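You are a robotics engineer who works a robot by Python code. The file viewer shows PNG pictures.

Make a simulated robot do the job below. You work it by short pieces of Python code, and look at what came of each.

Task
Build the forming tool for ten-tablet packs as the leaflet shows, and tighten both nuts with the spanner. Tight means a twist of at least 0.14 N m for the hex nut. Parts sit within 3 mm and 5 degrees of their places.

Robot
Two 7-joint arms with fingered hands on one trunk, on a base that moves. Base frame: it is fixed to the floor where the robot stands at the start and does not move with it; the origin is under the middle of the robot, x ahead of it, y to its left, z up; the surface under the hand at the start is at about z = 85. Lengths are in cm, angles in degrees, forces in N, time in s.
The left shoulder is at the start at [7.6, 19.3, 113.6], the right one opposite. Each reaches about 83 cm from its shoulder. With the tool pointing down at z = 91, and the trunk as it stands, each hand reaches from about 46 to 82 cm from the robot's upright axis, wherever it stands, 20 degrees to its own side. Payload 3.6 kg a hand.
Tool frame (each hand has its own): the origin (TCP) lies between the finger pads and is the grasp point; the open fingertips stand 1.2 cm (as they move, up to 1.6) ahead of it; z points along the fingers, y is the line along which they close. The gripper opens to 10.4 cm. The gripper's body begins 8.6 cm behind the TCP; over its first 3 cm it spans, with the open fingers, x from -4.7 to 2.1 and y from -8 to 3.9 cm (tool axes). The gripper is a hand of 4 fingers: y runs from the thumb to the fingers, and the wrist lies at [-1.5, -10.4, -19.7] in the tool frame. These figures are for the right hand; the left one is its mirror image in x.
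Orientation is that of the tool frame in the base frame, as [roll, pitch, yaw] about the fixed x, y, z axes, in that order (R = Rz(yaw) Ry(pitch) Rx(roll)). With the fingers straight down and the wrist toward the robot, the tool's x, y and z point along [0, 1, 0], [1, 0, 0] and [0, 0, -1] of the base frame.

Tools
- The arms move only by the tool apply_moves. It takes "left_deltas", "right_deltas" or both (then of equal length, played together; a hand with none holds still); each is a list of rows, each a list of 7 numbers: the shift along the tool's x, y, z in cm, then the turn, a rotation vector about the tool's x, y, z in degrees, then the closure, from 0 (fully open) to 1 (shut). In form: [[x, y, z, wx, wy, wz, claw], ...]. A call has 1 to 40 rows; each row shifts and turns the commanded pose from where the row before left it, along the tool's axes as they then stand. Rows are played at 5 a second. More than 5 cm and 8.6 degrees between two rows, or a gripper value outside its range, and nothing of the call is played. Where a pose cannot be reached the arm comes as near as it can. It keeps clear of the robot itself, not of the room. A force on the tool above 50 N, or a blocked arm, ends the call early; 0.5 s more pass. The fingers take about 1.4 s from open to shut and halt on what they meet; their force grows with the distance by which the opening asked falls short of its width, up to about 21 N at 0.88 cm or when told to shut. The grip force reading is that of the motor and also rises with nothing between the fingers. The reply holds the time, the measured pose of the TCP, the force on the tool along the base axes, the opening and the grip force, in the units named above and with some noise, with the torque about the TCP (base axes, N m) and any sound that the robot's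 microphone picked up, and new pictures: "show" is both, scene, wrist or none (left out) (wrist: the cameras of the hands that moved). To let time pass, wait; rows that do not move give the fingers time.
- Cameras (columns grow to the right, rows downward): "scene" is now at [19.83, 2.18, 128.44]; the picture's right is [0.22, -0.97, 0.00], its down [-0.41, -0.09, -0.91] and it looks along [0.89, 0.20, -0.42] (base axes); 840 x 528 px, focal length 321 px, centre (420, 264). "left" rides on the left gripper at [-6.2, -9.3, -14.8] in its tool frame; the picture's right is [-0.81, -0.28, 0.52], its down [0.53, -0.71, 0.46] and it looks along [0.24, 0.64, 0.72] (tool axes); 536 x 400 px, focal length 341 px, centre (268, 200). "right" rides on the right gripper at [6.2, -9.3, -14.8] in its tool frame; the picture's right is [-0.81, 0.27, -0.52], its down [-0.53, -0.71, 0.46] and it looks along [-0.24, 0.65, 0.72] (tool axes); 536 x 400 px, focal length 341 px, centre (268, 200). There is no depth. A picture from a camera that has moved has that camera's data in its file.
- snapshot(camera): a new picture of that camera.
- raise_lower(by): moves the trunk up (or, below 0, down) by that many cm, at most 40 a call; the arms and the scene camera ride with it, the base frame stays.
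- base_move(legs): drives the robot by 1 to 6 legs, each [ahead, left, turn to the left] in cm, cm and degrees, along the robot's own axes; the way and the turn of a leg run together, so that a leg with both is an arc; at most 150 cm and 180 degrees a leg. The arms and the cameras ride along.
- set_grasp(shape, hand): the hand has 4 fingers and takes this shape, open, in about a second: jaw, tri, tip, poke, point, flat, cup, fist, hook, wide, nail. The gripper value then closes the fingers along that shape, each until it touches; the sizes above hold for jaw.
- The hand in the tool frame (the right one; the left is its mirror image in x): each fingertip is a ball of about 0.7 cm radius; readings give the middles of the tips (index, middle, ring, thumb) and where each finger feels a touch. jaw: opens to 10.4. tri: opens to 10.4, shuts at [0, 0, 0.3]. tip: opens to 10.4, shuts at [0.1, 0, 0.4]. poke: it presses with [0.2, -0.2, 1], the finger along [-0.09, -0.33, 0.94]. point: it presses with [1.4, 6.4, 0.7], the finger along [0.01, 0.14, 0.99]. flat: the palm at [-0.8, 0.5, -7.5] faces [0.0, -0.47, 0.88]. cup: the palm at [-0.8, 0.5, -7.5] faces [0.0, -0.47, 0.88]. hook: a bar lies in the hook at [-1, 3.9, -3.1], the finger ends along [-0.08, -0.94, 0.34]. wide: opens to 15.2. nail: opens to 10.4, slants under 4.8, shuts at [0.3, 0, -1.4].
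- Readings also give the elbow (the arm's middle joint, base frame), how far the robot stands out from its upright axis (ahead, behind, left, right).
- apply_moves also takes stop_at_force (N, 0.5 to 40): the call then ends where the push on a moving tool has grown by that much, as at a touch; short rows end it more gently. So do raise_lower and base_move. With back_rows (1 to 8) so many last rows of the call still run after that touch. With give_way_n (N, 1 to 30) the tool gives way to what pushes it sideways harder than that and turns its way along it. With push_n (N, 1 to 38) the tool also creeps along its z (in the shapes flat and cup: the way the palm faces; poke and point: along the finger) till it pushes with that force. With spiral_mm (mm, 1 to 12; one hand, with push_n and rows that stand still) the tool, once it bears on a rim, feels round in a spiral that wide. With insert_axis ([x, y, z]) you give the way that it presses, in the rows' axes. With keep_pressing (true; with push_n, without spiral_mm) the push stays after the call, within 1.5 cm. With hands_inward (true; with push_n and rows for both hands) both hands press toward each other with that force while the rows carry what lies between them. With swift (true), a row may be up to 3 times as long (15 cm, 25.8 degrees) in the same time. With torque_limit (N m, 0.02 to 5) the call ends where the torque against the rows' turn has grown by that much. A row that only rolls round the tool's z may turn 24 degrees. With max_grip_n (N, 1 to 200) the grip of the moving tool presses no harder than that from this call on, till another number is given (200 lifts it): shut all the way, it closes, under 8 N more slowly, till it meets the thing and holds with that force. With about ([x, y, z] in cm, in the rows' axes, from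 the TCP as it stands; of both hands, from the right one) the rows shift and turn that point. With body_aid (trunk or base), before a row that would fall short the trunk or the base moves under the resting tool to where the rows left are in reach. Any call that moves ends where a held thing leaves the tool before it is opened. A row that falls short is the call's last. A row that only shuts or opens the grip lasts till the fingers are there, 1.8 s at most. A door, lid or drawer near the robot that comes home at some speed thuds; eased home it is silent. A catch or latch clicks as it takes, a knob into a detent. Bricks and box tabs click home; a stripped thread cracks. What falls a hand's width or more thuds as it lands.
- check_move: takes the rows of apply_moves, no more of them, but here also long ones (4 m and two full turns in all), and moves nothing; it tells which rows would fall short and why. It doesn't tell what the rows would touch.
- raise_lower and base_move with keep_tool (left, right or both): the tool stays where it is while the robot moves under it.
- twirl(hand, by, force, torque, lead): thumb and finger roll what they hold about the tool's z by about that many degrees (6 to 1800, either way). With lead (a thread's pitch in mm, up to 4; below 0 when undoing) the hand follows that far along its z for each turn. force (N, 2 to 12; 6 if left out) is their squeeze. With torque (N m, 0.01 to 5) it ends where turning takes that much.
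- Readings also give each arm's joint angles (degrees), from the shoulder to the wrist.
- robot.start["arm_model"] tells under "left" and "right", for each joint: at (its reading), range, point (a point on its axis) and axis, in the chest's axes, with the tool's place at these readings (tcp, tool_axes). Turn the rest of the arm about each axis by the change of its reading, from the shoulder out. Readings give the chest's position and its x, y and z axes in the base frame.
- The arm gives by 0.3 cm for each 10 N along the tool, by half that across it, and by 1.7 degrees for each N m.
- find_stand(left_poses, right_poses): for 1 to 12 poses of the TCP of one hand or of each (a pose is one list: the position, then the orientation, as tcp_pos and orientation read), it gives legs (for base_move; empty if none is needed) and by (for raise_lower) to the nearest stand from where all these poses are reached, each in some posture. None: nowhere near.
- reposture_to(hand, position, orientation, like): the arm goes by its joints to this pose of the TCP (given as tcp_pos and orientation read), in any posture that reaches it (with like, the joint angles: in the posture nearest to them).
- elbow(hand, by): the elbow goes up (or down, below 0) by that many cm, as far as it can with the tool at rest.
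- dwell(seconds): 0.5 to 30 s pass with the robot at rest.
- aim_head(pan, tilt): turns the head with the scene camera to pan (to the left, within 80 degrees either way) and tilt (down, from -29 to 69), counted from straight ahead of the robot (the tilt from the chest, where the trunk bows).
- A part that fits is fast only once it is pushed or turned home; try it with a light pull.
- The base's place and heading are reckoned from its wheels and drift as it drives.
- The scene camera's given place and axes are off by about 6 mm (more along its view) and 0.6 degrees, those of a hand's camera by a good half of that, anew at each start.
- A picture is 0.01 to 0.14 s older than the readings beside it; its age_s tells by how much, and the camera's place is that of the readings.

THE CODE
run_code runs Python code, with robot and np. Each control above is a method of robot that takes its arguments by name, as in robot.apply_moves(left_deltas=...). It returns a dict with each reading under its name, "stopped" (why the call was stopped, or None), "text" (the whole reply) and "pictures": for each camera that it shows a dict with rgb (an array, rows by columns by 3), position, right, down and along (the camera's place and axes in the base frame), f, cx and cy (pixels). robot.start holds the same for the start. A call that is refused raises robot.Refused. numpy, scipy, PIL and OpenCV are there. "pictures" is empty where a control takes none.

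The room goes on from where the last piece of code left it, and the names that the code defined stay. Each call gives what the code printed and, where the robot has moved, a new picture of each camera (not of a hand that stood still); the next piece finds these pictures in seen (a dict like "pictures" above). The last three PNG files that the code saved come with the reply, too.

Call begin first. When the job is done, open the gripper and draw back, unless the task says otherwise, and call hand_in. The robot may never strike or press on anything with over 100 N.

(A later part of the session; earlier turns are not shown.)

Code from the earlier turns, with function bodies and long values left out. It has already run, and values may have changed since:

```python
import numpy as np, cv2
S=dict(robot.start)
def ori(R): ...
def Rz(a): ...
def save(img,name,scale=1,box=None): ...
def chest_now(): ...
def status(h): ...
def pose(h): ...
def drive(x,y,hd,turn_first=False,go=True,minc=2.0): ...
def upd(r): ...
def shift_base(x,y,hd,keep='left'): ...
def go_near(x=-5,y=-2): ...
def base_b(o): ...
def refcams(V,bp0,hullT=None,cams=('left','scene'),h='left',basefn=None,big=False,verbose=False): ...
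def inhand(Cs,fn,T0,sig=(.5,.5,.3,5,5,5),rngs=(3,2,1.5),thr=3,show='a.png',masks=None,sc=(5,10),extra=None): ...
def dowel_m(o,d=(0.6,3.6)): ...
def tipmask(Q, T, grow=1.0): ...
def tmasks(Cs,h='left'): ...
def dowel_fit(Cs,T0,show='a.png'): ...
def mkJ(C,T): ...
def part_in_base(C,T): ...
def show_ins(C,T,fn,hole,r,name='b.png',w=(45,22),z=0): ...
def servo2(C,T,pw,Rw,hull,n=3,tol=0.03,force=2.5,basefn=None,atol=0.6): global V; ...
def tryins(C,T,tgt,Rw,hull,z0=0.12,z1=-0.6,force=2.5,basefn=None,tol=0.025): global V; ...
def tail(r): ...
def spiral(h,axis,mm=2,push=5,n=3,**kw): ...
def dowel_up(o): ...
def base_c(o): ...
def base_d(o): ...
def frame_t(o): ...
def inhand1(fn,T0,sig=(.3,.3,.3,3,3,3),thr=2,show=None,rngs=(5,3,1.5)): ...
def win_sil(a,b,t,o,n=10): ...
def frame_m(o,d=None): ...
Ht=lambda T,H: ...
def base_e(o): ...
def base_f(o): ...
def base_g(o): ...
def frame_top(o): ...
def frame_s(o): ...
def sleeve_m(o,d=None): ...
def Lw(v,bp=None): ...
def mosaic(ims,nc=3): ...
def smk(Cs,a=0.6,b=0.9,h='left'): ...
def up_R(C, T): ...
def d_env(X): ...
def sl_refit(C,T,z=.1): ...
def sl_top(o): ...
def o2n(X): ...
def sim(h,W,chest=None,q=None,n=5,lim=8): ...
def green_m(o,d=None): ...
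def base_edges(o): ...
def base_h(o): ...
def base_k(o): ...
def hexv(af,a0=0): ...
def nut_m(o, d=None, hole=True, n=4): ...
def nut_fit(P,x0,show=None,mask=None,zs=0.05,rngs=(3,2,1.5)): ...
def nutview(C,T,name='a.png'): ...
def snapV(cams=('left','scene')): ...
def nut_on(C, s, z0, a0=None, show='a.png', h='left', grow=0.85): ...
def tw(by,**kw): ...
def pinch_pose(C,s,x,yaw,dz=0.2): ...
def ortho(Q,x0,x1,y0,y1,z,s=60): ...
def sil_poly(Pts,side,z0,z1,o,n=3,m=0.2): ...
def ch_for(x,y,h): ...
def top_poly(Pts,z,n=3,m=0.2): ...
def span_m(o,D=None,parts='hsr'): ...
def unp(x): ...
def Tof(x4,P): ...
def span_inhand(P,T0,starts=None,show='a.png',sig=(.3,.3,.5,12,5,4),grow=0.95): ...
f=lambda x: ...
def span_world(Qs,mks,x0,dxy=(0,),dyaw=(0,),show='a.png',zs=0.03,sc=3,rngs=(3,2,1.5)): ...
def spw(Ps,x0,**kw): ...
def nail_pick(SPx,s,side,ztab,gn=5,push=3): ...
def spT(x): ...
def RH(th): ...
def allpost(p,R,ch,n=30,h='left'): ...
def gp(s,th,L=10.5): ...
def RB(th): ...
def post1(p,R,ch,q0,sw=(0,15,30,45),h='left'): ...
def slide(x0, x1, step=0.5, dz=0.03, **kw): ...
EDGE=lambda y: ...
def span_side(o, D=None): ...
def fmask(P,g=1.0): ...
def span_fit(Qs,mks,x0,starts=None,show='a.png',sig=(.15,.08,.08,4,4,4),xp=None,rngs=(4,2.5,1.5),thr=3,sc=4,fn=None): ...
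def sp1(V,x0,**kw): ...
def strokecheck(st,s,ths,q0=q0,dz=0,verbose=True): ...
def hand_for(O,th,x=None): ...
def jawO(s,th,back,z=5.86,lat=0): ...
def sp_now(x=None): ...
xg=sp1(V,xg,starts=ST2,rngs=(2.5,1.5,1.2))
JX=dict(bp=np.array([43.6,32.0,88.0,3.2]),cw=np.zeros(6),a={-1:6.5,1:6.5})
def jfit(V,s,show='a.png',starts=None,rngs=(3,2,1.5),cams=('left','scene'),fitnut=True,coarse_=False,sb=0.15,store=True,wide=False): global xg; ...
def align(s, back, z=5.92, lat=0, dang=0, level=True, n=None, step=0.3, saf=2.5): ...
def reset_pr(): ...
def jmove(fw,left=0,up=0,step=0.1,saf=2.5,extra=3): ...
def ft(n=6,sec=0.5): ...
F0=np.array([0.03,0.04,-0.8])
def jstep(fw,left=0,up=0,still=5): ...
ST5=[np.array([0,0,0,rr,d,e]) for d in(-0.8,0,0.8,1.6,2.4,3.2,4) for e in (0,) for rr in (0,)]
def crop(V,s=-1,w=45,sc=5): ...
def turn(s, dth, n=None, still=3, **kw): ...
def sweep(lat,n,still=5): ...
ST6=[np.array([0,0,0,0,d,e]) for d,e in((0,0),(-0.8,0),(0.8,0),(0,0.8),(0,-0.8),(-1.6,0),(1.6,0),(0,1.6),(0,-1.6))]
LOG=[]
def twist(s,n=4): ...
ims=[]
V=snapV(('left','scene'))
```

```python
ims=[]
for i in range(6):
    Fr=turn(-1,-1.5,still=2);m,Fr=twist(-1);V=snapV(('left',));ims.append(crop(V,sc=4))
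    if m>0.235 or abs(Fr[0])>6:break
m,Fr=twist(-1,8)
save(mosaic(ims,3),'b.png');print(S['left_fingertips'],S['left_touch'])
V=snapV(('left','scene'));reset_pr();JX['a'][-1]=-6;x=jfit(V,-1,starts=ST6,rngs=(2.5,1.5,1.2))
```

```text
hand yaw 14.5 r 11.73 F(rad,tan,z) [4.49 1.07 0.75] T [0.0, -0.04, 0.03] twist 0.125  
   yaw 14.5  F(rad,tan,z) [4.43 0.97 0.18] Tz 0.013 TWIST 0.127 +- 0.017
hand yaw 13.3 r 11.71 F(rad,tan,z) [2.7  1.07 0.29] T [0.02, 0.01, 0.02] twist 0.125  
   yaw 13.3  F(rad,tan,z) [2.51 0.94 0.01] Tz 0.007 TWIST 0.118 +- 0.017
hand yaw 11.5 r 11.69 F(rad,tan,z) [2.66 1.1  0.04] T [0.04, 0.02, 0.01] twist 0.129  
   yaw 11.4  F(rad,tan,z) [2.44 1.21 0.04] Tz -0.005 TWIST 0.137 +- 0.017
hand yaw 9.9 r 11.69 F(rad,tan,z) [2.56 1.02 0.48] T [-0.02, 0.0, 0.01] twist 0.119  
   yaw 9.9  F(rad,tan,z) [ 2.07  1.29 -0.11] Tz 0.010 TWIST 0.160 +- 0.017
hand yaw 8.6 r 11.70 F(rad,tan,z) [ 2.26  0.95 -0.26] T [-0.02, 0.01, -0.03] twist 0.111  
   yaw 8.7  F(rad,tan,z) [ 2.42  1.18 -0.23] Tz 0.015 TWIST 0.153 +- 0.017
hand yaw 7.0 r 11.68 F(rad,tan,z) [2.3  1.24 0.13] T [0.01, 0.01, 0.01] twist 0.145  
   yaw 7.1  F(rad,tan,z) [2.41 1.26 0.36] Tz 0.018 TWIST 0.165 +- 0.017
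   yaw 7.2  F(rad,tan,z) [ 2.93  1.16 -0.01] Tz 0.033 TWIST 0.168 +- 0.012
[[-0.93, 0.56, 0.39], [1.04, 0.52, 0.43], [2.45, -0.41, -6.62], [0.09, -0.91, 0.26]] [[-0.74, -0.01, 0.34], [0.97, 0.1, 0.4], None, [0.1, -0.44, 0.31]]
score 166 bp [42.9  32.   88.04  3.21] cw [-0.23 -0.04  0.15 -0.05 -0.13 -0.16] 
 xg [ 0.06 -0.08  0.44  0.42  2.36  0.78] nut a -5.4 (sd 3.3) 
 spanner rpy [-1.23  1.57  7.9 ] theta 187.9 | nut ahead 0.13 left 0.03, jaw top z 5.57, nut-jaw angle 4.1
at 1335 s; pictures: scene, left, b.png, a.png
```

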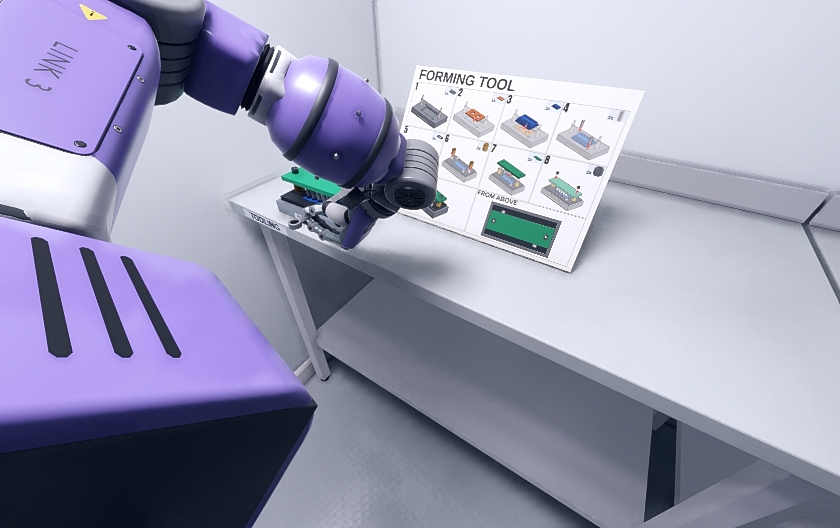

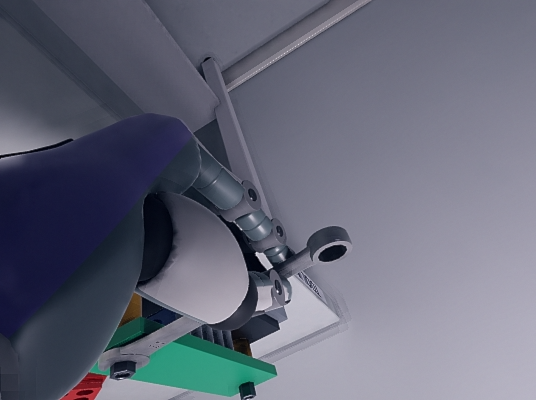

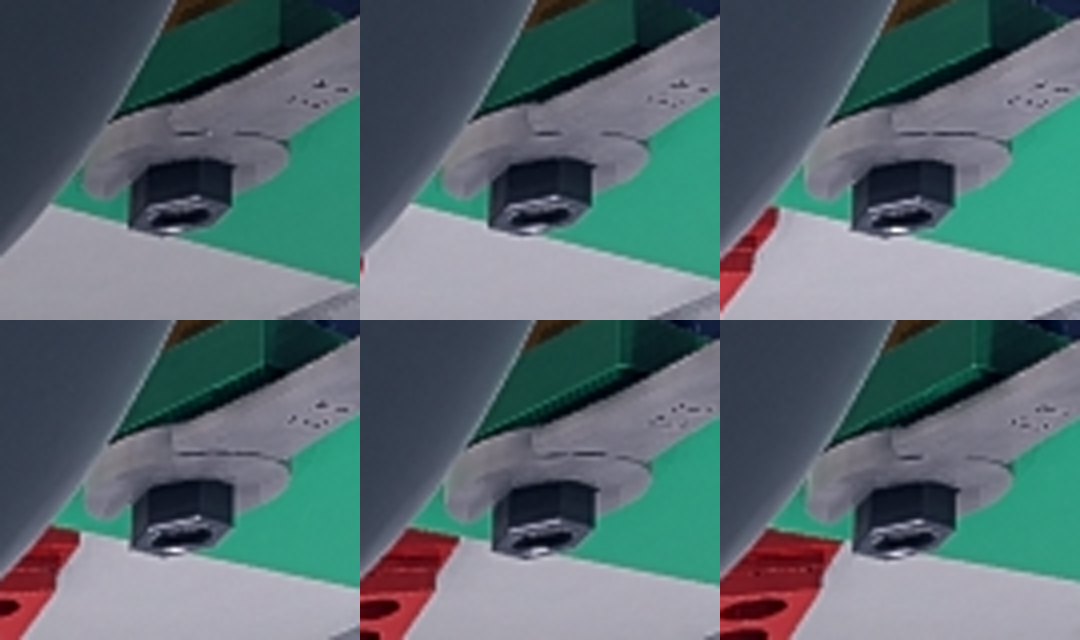

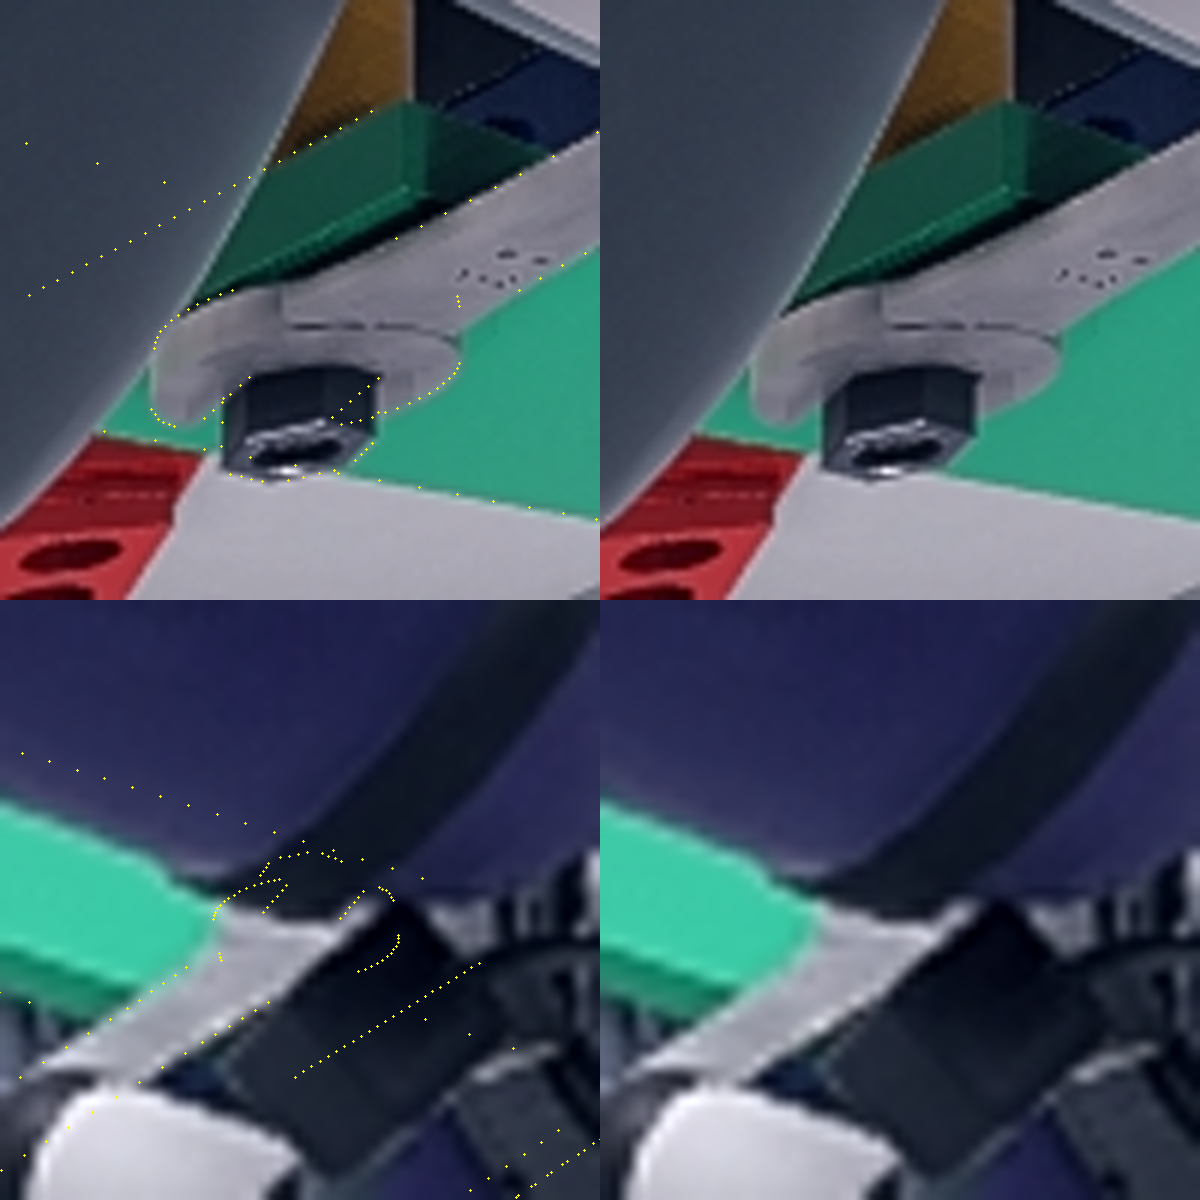

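```python
ims=[]
for i in range(6):
    Fr=turn(-1,-3,still=2);m,Fr=twist(-1,6);V=snapV(('left',));ims.append(crop(V,sc=4))
    if m>0.232 or abs(Fr[0])>6 or m<0.12:break
m,Fr=twist(-1,8)
save(mosaic(ims,3),'b.png');print(S['left_fingertips'],S['left_touch']);status('left')
reset_pr();JX['a'][-1]=ori(pose('left')[1])[2]-13;x=jfit(V,-1,starts=ST6,rngs=(2.5,1.5,1.2),cams=('left',))
```

```text
hand yaw 4.0 r 11.75 F(rad,tan,z) [1.46 0.93 0.5 ] T [-0.03, 0.02, 0.03] twist 0.110  
   yaw 3.9  F(rad,tan,z) [2.29 0.99 0.31] Tz 0.032 TWIST 0.147 +- 0.014
hand yaw 1.2 r 11.68 F(rad,tan,z) [1.92 1.49 0.88] T [-0.02, -0.05, 0.01] twist 0.174  
   yaw 1.1  F(rad,tan,z) [2.08 1.34 0.57] Tz 0.032 TWIST 0.188 +- 0.014
hand yaw -1.8 r 11.64 F(rad,tan,z) [2.6  1.48 0.13] T [0.04, -0.01, 0.04] twist 0.172  
   yaw -1.8  F(rad,tan,z) [2.41 1.33 0.37] Tz 0.032 TWIST 0.187 +- 0.014
hand yaw -5.0 r 11.57 F(rad,tan,z) [0.68 1.17 0.53] T [0.02, -0.06, 0.01] twist 0.136  
   yaw -4.9  F(rad,tan,z) [-0.27  1.17  0.64] Tz 0.017 TWIST 0.153 +- 0.014
hand yaw -7.7 r 11.64 F(rad,tan,z) [-0.23  1.74  0.4 ] T [0.0, 0.01, 0.04] twist 0.203  
   yaw -7.8  F(rad,tan,z) [-0.96  1.64  0.41] Tz -0.018 TWIST 0.171 +- 0.014
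hand yaw -11.1 r 11.56 F(rad,tan,z) [-1.57  1.61  0.61] T [0.01, 0.0, -0.05] twist 0.186  
   yaw -11.1  F(rad,tan,z) [-1.47  1.74  0.27] Tz -0.013 TWIST 0.188 +- 0.014
   yaw -11.1  F(rad,tan,z) [-1.65  1.88  0.36] Tz -0.013 TWIST 0.206 +- 0.012
[[-0.9, 0.5, 0.41], [0.82, 0.62, 0.45], [2.45, -0.41, -6.62], [0.0, -0.86, 0.35]] [[-0.91, 0.08, 0.31], [0.86, 0.2, 0.38], None, [-0.11, -0.29, 0.26]]
  q [2.6, 115.3, 2.0, 117.4, 55.2, -87.4, -43.7] elbow [9.9, 19.8, 121.0] {'leaf': (18.4, 'hand3'), 'lwall': (33.7, 'elbow'), 'bwall': (60.5, 'hand3'), 'table': (4.0, 'hand3')}
score 118 bp [42.96 31.93 88.06  3.51] cw [-0.13 -0.06  0.14 -0.05 -0.1  -0.3 ] 
 xg [-0.05 -0.06  0.4  -0.22  2.29  1.35] nut a -22.8 (sd 3.3) 
 spanner rpy [-1.53  1.42 -9.81] theta 170.2 | nut ahead 0.18 left -0.04, jaw top z 5.57, nut-jaw angle 4.7
at 1364 s; pictures: scene, left, b.png, a.png
```

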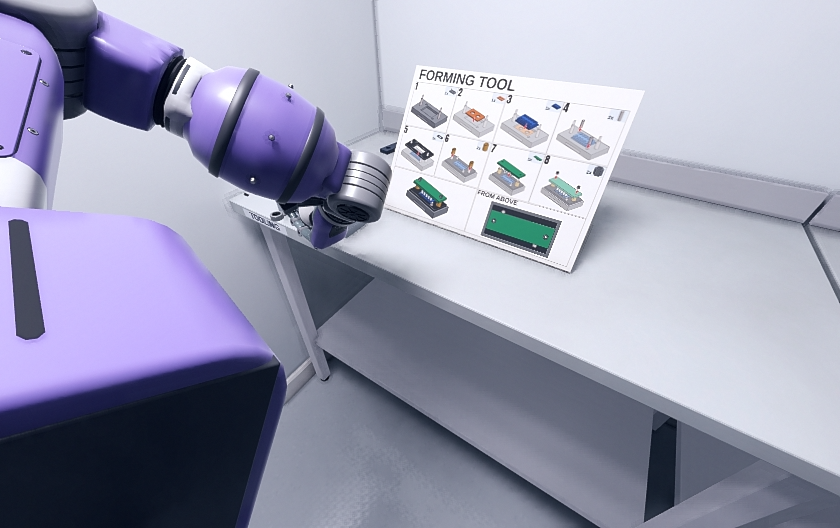

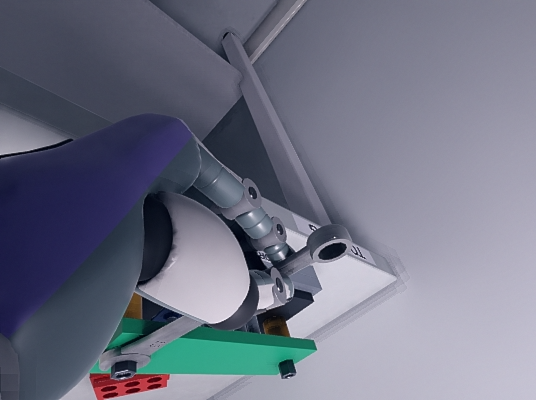

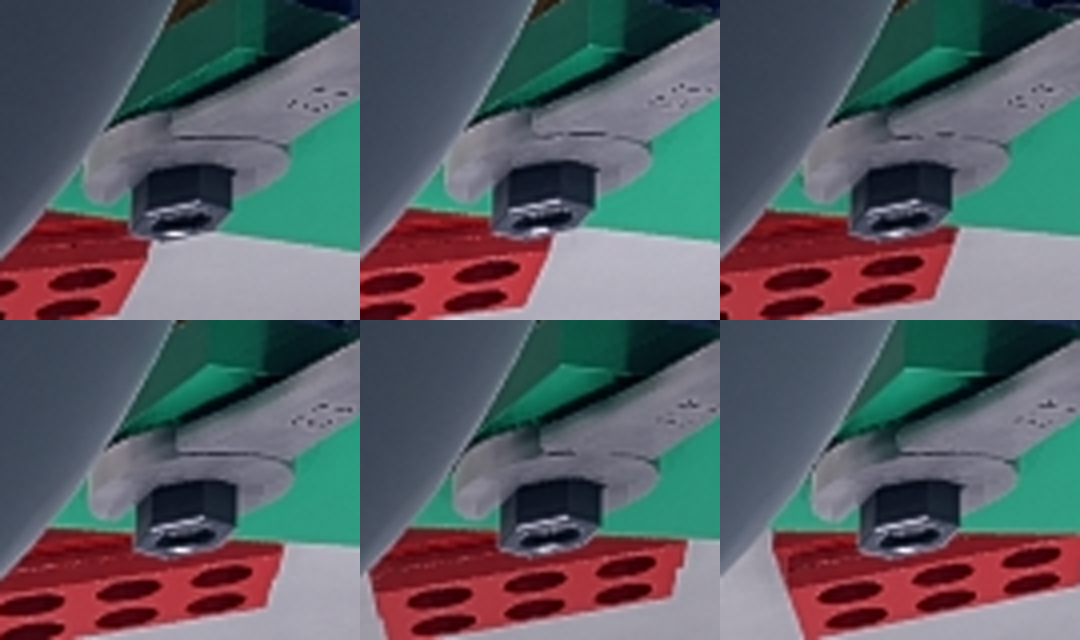

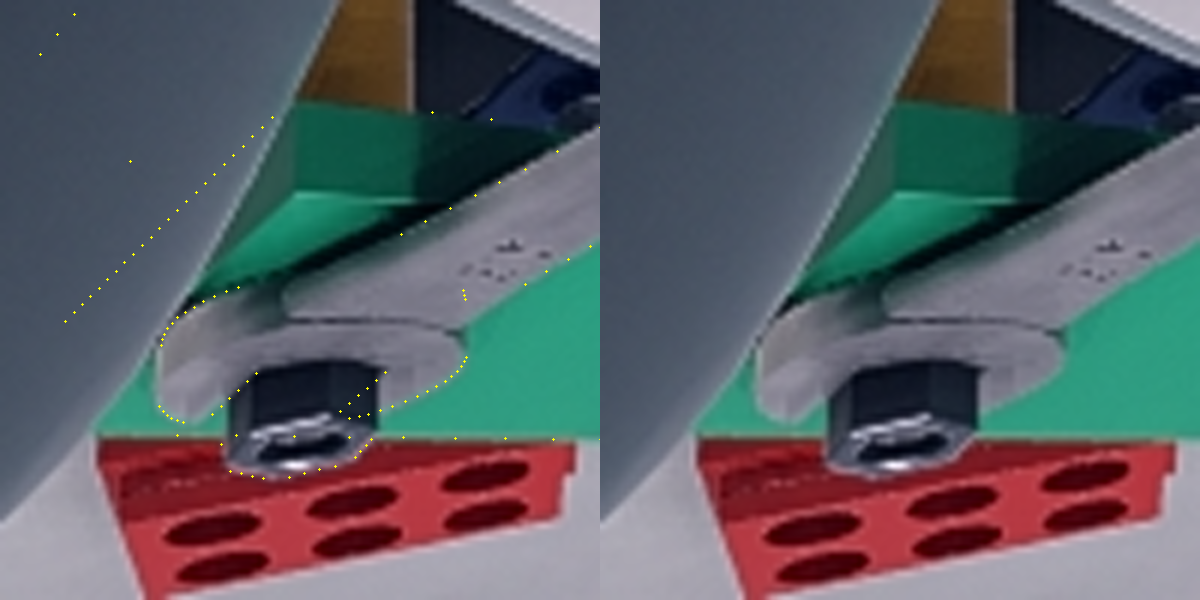

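```python
ims=[]
def radial(s,d):
    p,R=pose('left');N=Lw([0,s*7.6,0],JX['bp']);u=N-p;u[2]=0;u/=np.linalg.norm(u)
    upd(robot.apply_moves(left_deltas=[[*map(float,R.T@u*d),0,0,0,1.0]]+[[0,0,0,0,0,0,1.0]]))
for i in range(6):
    if Fr[0]<0.8: radial(-1,0.07)
    if Fr[0]>4.5: radial(-1,-0.05)
    Fr=turn(-1,-3,still=2);m,Fr=twist(-1,6);V=snapV(('left',));ims.append(crop(V,sc=4))
    if m>0.238 or abs(Fr[0])>7 or m<0.12:break
m,Fr=twist(-1,8)
save(mosaic(ims,3),'b.png');print(S['left_fingertips'],S['left_touch']);status('left')
reset_pr();JX['a'][-1]=ori(pose('left')[1])[2]-12;x=jfit(V,-1,starts=ST6,rngs=(2.5,1.5,1.2),cams=('left',))
```

```text
hand yaw -14.1 r 11.73 F(rad,tan,z) [ 1.81  1.54 -0.62] T [0.0, 0.06, 0.07] twist 0.181  
   yaw -14.1  F(rad,tan,z) [2.62 1.25 0.07] Tz 0.015 TWIST 0.161 +- 0.014
hand yaw -16.8 r 11.68 F(rad,tan,z) [1.17 2.23 0.92] T [-0.01, 0.01, -0.03] twist 0.260  
   yaw -16.6  F(rad,tan,z) [1.46 1.82 0.2 ] Tz 0.005 TWIST 0.219 +- 0.014
hand yaw -19.9 r 11.79 F(rad,tan,z) [ 1.91  1.83 -0.04] T [0.02, 0.05, 0.0] twist 0.215  
   yaw -19.9  F(rad,tan,z) [1.87 1.56 0.21] Tz 0.017 TWIST 0.201 +- 0.014
hand yaw -22.6 r 11.78 F(rad,tan,z) [ 1.94  1.64 -0.03] T [0.0, 0.02, -0.01] twist 0.193  
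   yaw -22.6  F(rad,tan,z) [2.3  1.92 0.32] Tz 0.007 TWIST 0.233 +- 0.014
hand yaw -25.7 r 11.77 F(rad,tan,z) [ 2.63  2.26 -0.15] T [0.03, 0.03, 0.03] twist 0.266  
   yaw -25.7  F(rad,tan,z) [2.52 1.9  0.22] Tz 0.018 TWIST 0.242 +- 0.014
   yaw -25.7  F(rad,tan,z) [2.48 1.89 0.17] Tz 0.031 TWIST 0.254 +- 0.012
[[-0.81, 0.56, 0.44], [0.87, 0.57, 0.45], [2.45, -0.41, -6.62], [0.12, -0.83, 0.25]] [[-0.78, 0.1, 0.38], [1.0, 0.23, 0.4], None, [0.05, -0.31, 0.32]]
  q [24.5, 115.2, -23.3, 121.9, 43.5, -72.7, -52.5] elbow [5.08, 21.3, 122.21] {'leaf': (19.5, 'hand3'), 'lwall': (30.7, 'tip'), 'bwall': (61.2, 'tip'), 'table': (4.7, 'hand3')}
score 112 bp [42.94 31.97 88.11  3.1 ] cw [-0.13 -0.06  0.14 -0.05 -0.1  -0.3 ] 
 xg [0.04 0.03 0.45 0.32 1.84 1.1 ] nut a -38.0 (sd 3.5) 
 spanner rpy [ -1.04   1.07 -24.67] theta 155.3 | nut ahead 0.13 left 0.02, jaw top z 5.58, nut-jaw angle 4.0
at 1390 s; pictures: scene, left, b.png, a.png
```

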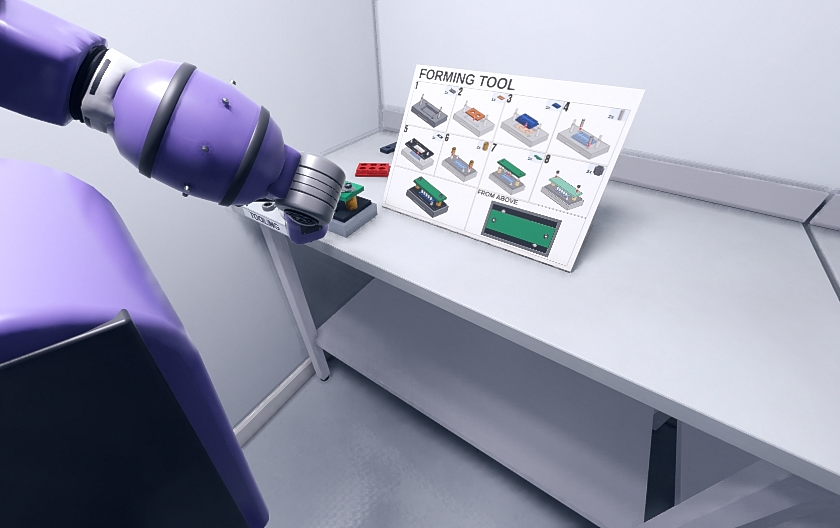

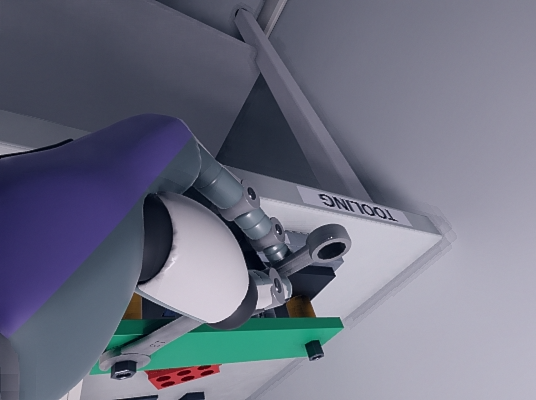

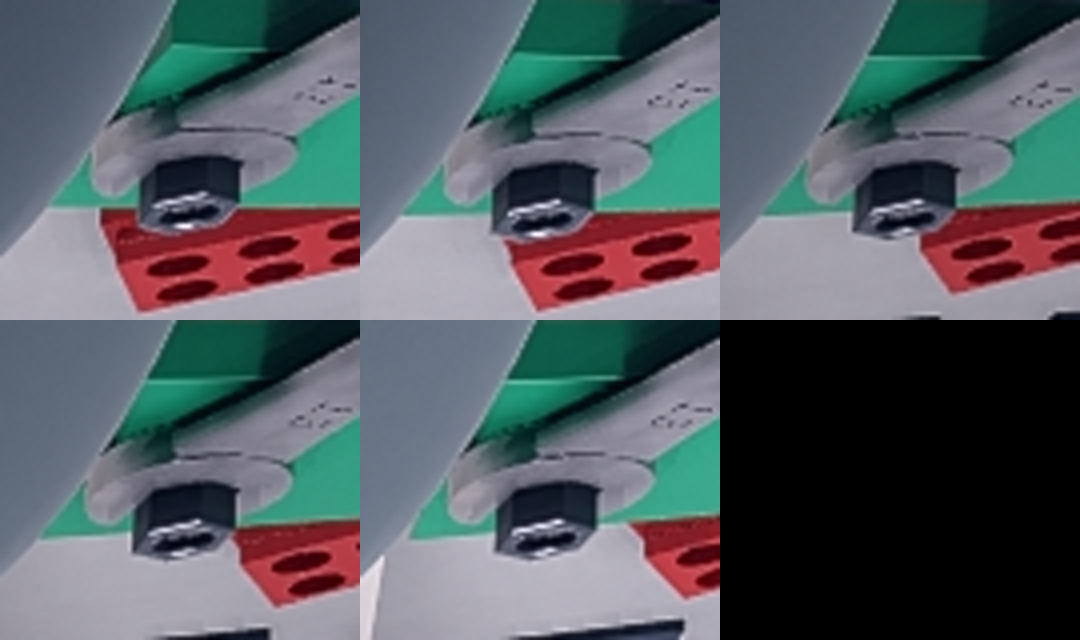

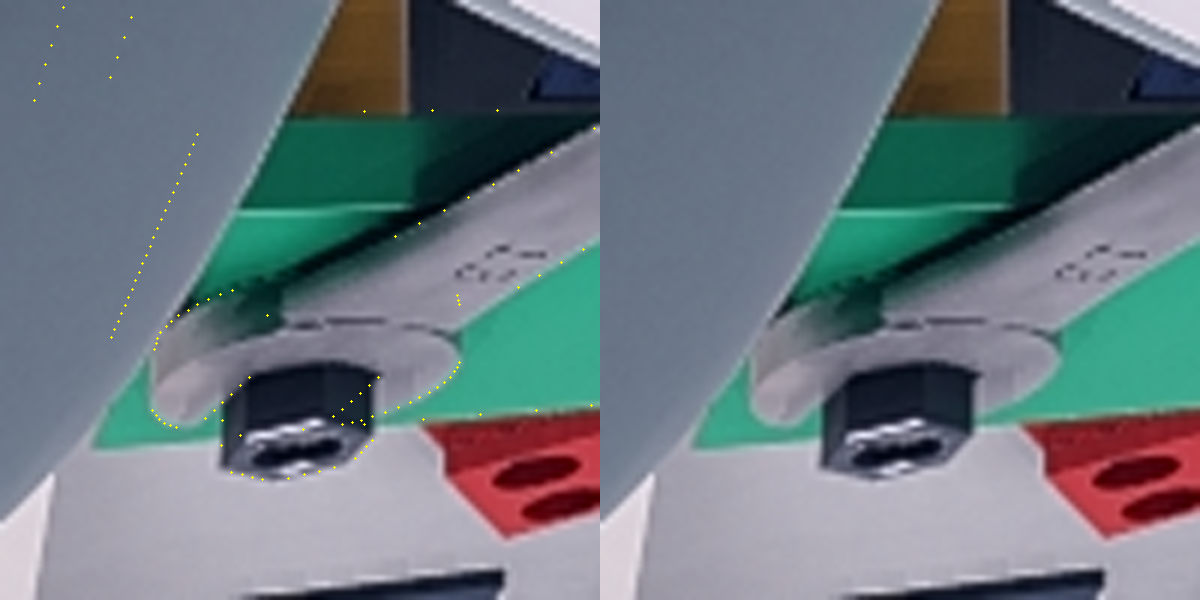

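```python
Fr=turn(-1,1.5,still=2);m,Fr=twist(-1,3)
Fr=turn(-1,1.2,still=2);m,Fr=twist(-1,3)
V=snapV(('left',));reset_pr();x=jfit(V,-1,starts=ST6,rngs=(2.5,1.5,1.2),cams=('left',),show=None)
for i in range(3):
    Fj=jstep(-0.2,still=4)
r=jmove(-1.9,0,0.25,step=0.2,saf=4)
V=snapV(('left','scene'));reset_pr();x=jfit(V,-1,starts=ST6,rngs=(2.5,1.5,1.2),cams=('left',))
```

```text
hand yaw -24.4 r 11.69 F(rad,tan,z) [ 1.7   0.85 -0.16] T [0.0, 0.04, 0.02] twist 0.099  
   yaw -24.4  F(rad,tan,z) [2.15 0.91 0.14] Tz 0.030 TWIST 0.137 +- 0.020
hand yaw -23.1 r 11.68 F(rad,tan,z) [ 2.86  0.3  -0.08] T [0.0, 0.01, -0.01] twist 0.035  
   yaw -23.1  F(rad,tan,z) [2.52 0.19 0.23] Tz 0.010 TWIST 0.033 +- 0.020
score 117 bp [42.95 31.92 88.02  3.31] cw [-0.13 -0.06  0.14 -0.05 -0.1  -0.3 ] 
 xg [ 0.04 -0.03  0.46  0.5   2.38  0.35] nut a -37.7 (sd 3.3) 
 spanner rpy [ -1.11   1.43 -22.8 ] theta 157.2 | nut ahead 0.18 left 0.02, jaw top z 5.61, nut-jaw angle 2.6
moved [-0.14 -0.01  0.05] F jaw axes [ 0.63 -0.58  0.74] T [0.01, 0.04, 0.0]  
moved [-0.3  -0.06 -0.01] F jaw axes [ 0.67 -0.23  0.22] T [-0.02, 0.03, -0.01]  
moved [-0.5  -0.08 -0.03] F jaw axes [ 0.48 -0.06  0.1 ] T [0.0, 0.02, -0.02]  
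left fk [29.9  28.46 93.94] [-91.63  -0.92 -23.13] F [0.1, 0.5, -1.4] T [-0.01, 0.03, 0.01] open 0.0 gf 16.0 touch [[-0.87, 0.05, 0.35], [1.03, 0.22, 0.42], None, [0.03, -0.34, 0.34]] stopped None []
mean F [-0.01, -0.19, -0.27] []
score 124 bp [42.95 31.92 88.08  3.45] cw [-0.13 -0.06  0.14 -0.05 -0.1  -0.3 ] 
 xg [ 0.04 -0.04  0.43  0.16  3.15  1.12] nut a -33.5 (sd 2.2) 
 spanner rpy [ -1.49   2.26 -22.1 ] theta 157.9 | nut ahead 2.59 left -0.09, jaw top z 5.70, nut-jaw angle 6.2
at 1401 s; pictures: scene, left, a.png
```

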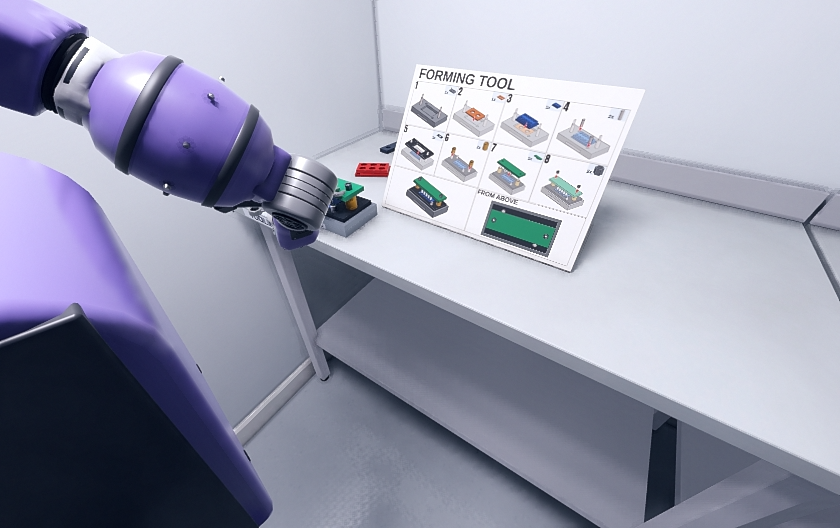

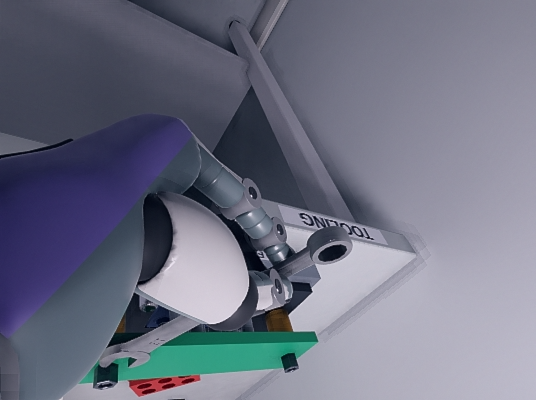

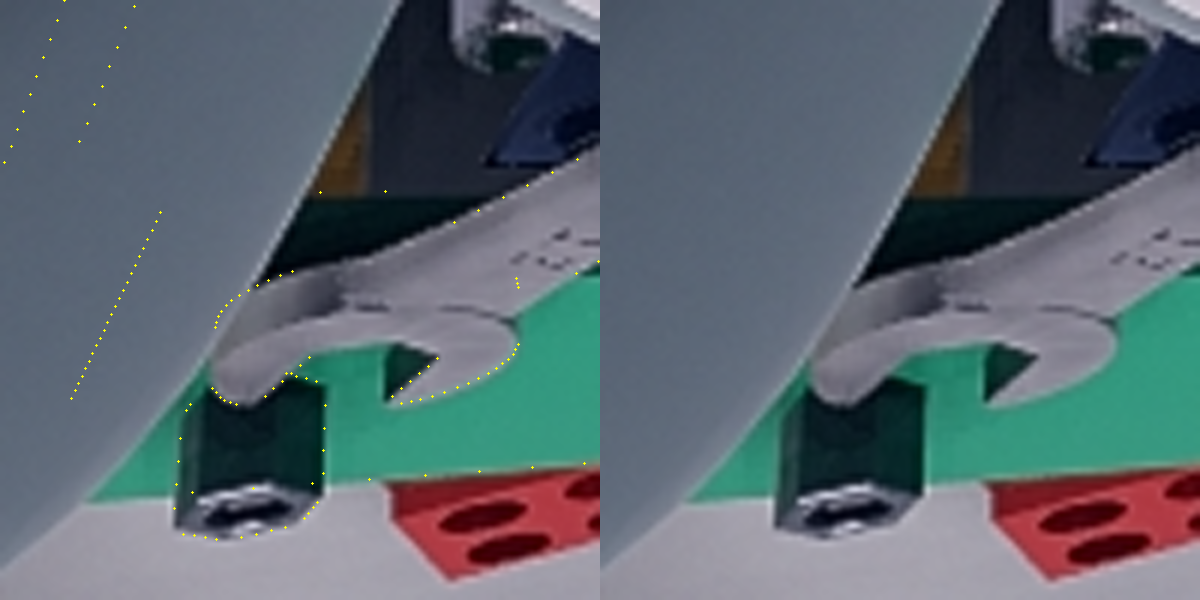

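```python
r=jmove(-0.5,0,1.3,step=0.2,saf=4)
V=snapV(('left',));xg=sp1(V,xg,starts=[np.array([0,0,0,0,d,e]) for d in(-4,-3,-2,-1,0,1,2) for e in(-1,0)],rngs=(2.5,1.5,1.2))
BP=np.array([42.95,31.95,88.05,3.2]);BPn=BP.copy()
c,Rc=chest_now();bx,by,hd=S['robot x, y, heading'];q0=np.array(S['left_joint angles']);print(q0,c)
for st in [(-18,-14,10),(-15,-14,10),(-15,-10,10),(-12,-14,15),(-15,-8,5),(-15,-20,15)]:
    print(st);ch=ch_for(*st)
    q=sim('left',[pose('left')],ch,q0,n=1,lim=0)
    q=sim('left',[(gp(1,th,11.5),RB(th)) for th in(144,130,115,105,97)],ch,q,n=5,lim=6)
```

```text
left fk [29.36 28.56 95.19] [-91.64  -0.81 -23.09] F [-0.8, 0.5, -1.2] T [0.0, 0.01, 0.03] open 0.0 gf 16.1 touch [[-0.89, 0.01, 0.24], [1.0, 0.17, 0.44], None, [0.0, -0.32, 0.3]] stopped None []
mean F [-0.27, 0.03, -1.07] []
score 47 grip [ 0.04 -0.04  0.41] rpy [0.11 3.15 1.16] sd [0.01 0.03 0.05 0.45 0.12 0.21] jaw in tool [11.53  0.32  0.85]
[ 30.9 120.2 -30.1 127.2  46.3 -72.5 -49. ] [ -8.85 -25.16 111.72]
(-18, -14, 10)
[29.4 28.6 95.2] [-25. 144.  39. 116.  61. -86. -44.] err 0.0 jm 3 {}
[33.2 46.3 93.6] [-22. 125.  26.  99.  42. -56. -70.] err 0.0 jm 22 {'table': (4.1, 'hand3')}
[35.1 48.3 93.6] [-19. 119.  22.  95.  39. -39. -82.] err 0.0 jm 28 {'table': (3.8, 'hand3')}
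[37.7 50.  93.6] [-18. 120.  16.  84.  44. -15. -96.] err 0.0 jm 27 {'table': (3.2, 'hand3')}
[39.5 50.6 93.6] [-21. 128.   6.  74.  49.   5. -98.] err 0.0 jm 19 {'lwall': (4.5, 'hand4'), 'table': (2.8, 'hand3')}
[41.1 51.  93.6] [-27. 132.   3.  63.  48.  21. -95.] err 0.0 jm 15 {'lwall': (1.9, 'hand4'), 'table': (2.8, 'hand3')}
(-15, -14, 10)
[29.4 28.6 95.2] [-23. 140.  37. 123.  59. -88. -41.] err 0.0 jm 7 {}
[33.2 46.3 93.6] [-17. 120.  22. 105.  39. -58. -69.] err 0.0 jm 27 {'table': (4.1, 'hand3')}
[35.1 48.3 93.6] [-12. 114.  18. 101.  35. -41. -83.] err 0.0 jm 33 {'table': (3.8, 'hand3')}
[37.7 50.  93.6] [-11. 115.  11.  91.  41. -18. -98.] err 0.0 jm 32 {'table': (3.2, 'hand3')}
[39.5 50.6 93.6] [ -14.  122.    4.   81.   45.    2. -101.] err 0.0 jm 25 {'lwall': (4.5, 'hand4'), 'table': (2.8, 'hand3')}
[41.1 51.  93.6] [-20. 126.   2.  71.  45.  17. -98.] err 0.0 jm 21 {'lwall': (1.9, 'hand4'), 'table': (2.8, 'hand3')}
(-15, -10, 10)
[29.4 28.6 95.2] [-25. 146.  42. 123.  63. -92. -36.] err 0.0 jm 1 {}
[33.2 46.3 93.6] [-18. 123.  24. 111.  39. -64. -64.] err 0.0 jm 24 {'table': (4.1, 'hand3')}
[35.1 48.3 93.6] [-13. 116.  19. 107.  33. -48. -78.] err 0.0 jm 31 {'table': (3.8, 'hand3')}
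[37.7 50.  93.6] [-10. 114.  14.  99.  35. -26. -92.] err 0.0 jm 33 {'table': (3.2, 'hand3')}
[39.5 50.6 93.6] [-11. 118.   9.  90.  39.  -8. -98.] err 0.0 jm 29 {'lwall': (4.5, 'hand4'), 'table': (2.8, 'hand3')}
[41.1 51.  93.6] [-15. 123.   5.  81.  39.   7. -98.] err 0.0 jm 24 {'lwall': (1.9, 'hand4'), 'table': (2.8, 'hand3')}
(-12, -14, 15)
[29.4 28.6 95.2] [-24. 144.  40. 126.  59. -89. -39.] err 0.0 jm 3 {}
[33.2 46.3 93.6] [-19. 123.  24. 108.  38. -59. -68.] err 0.0 jm 24 {'table': (4.1, 'hand3')}
[35.1 48.3 93.6] [-15. 117.  20. 104.  34. -41. -80.] err 0.0 jm 30 {'table': (3.8, 'hand3')}
[37.7 50.  93.6] [-13. 118.  15.  94.  36. -18. -93.] err 0.0 jm 29 {'table': (3.2, 'hand3')}
[39.5 50.6 93.6] [-16. 123.   9.  84.  39.   0. -96.] err 0.0 jm 24 {'lwall': (4.5, 'hand4'), 'table': (2.8, 'hand3')}
[41.1 51.  93.6] [-21. 127.   8.  74.  38.  14. -96.] err 0.0 jm 20 {'lwall': (1.9, 'hand4'), 'table': (2.8, 'hand3')}
(-15, -8, 5)
[29.4 28.6 95.2] [-24. 143.  40. 127.  65. -95. -32.] err 0.0 jm 4 {}
[33.2 46.3 93.6] [-11. 116.  19. 116.  37. -69. -65.] err 0.0 jm 28 {'table': (4.1, 'hand3')}
[35.1 48.3 93.6] [ -1. 106.  11. 113.  32. -54. -82.] err 0.0 jm 31 {'table': (3.8, 'hand3')}
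[37.7 50.  93.6] [   8.  103.    2.  105.   36.  -33. -101.] err 0.0 jm 39 {'table': (3.2, 'hand3')}
[39.5 50.6 93.6] [   6.  109.   -2.   97.   44.  -15. -109.] err 0.0 jm 38 {'lwall': (4.5, 'hand4'), 'table': (2.8, 'hand3')}
[41.1 51.  93.6] [  -1.  117.   -5.   89.   48.    2. -110.] err 0.0 jm 30 {'lwall': (1.9, 'hand4'), 'table': (2.8, 'hand3')}
(-15, -20, 15)
[29.4 28.6 95.2] [-23. 140.  36. 116.  56. -81. -49.] err 0.0 jm 7 {}
[33.2 46.3 93.6] [-24. 126.  26.  92.  43. -47. -75.] err 0.0 jm 21 {'table': (4.1, 'hand3')}
[35.1 48.3 93.6] [-23. 122.  23.  86.  43. -29. -88.] err 0.0 jm 25 {'table': (3.8, 'hand3')}
[37.7 50.  93.6] [ -23.  129.   10.   73.   55.   -0. -100.] err 0.0 jm 18 {'table': (3.2, 'hand3')}
[39.5 50.6 93.6] [-30. 136.   1.  59.  54.  21. -94.] err 0.0 jm 11 {'lwall': (4.5, 'hand4'), 'table': (2.8, 'hand3')}
[41.1 51.  93.6] [-39. 138.  -0.  43.  52.  36. -89.] err 0.0 jm 9 {'lwall': (1.9, 'hand4'), 'table': (2.8, 'hand3')}
at 1403 s; pictures: scene, left, a.png
```

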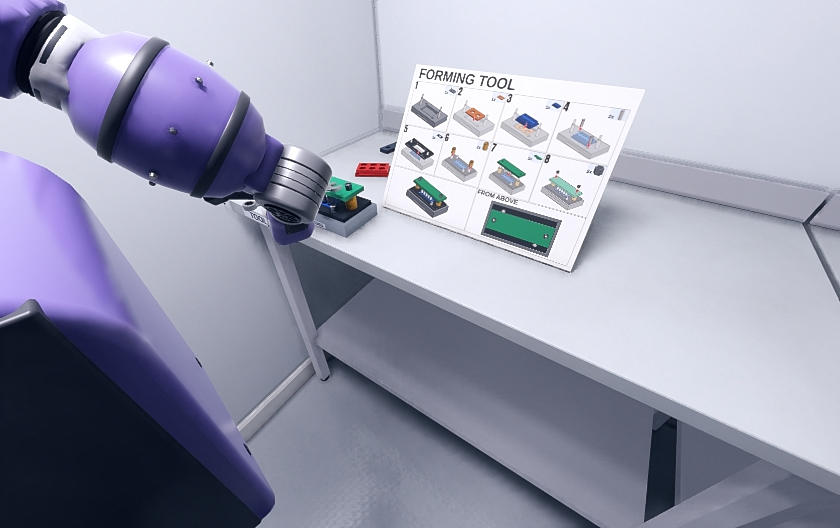

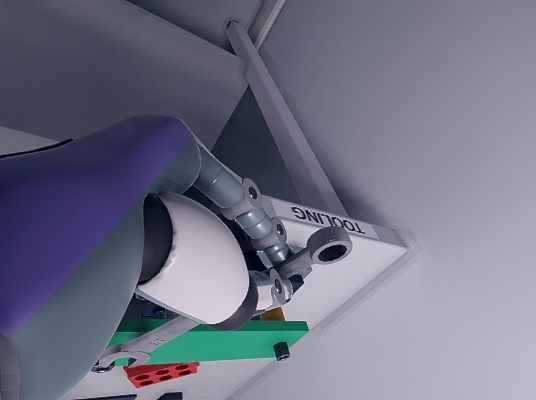

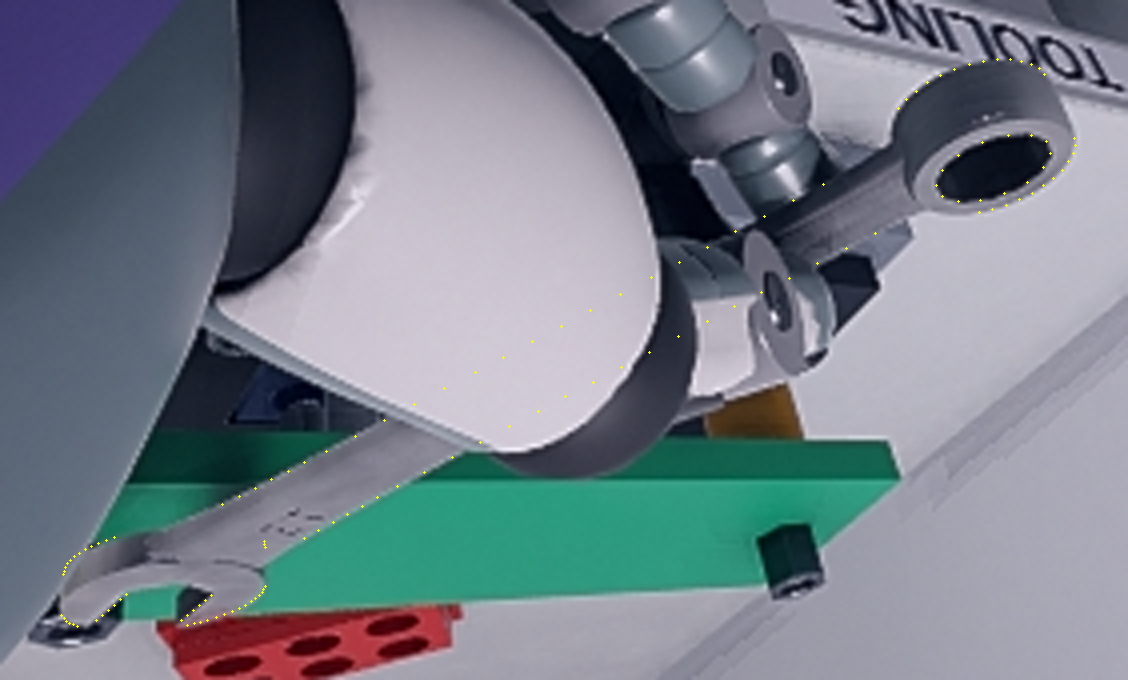

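```python
r=jmove(-0.5,0,1.0,step=0.3,saf=None)
r=drive(-15,-10,S['robot x, y, heading'][2]);status('left');print(pose('left')[0])
V=snapV(('left',));xg=sp1(V,xg,starts=[np.array([0,0,0,0,d,e]) for d in(-4,-3,-2,-1,0,1,2) for e in(-1,0)],rngs=(2.5,1.5,1.2),show=None)
r=shift_base(-15,-10,10)
V=snapV(('left','scene'));xg=sp1(V,xg,starts=[np.array([0,0,0,0,d,e]) for d in(-4,-3,-2,-1,0,1,2) for e in(-1,0)],rngs=(2.5,1.5,1.2));print(pose('left')[0],ori(pose('left')[1]))
```

```text
left fk [28.88 28.65 96.26] [-91.58  -0.88 -23.2 ] F [0.3, 0.0, -1.1] T [0.02, 0.04, 0.0] open 0.0 gf 16.2 touch [[-0.85, 0.06, 0.3], [1.0, 0.18, 0.48], None, [-0.05, -0.26, 0.25]] stopped None []
mean F [0.16, -0.16, -0.62] []
drive clearance {('left', 'table'): (8.2, 'hand3')}
base [-15.33, -9.78, -9.6] None []
  q [33.2, 122.4, -31.8, 128.4, 47.5, -71.3, -49.2] elbow [2.58, 34.33, 125.8] {'leaf': (25.4, 'hand3'), 'lwall': (16.3, 'tip'), 'bwall': (64.1, 'hand3'), 'table': (8.2, 'hand3')}
[28.79 42.95 96.12]
score 51 grip [ 0.04 -0.04  0.42] rpy [0.42 3.24 1.18] sd [0.01 0.03 0.05 0.44 0.12 0.2 ] jaw in tool [11.53  0.34  0.86]
base [-14.8, -10.12, 9.4] None [29.33 42.64 96.14]
  q [-10.1, 133.3, 19.1, 118.0, 54.2, -73.2, -50.2] elbow [2.45, 35.2, 125.08] {'leaf': (24.8, 'hand3'), 'lwall': (16.6, 'tip'), 'bwall': (63.6, 'hand3'), 'table': (7.9, 'hand3')}
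score 52 grip [ 0.04 -0.04  0.42] rpy [0.51 3.28 1.15] sd [0.01 0.03 0.05 0.43 0.12 0.2 ] jaw in tool [11.53  0.34  0.86]
[29.33 42.64 96.14] [-91.55  -1.09 -23.67]
at 1410 s; pictures: scene, right, left, a.png
```

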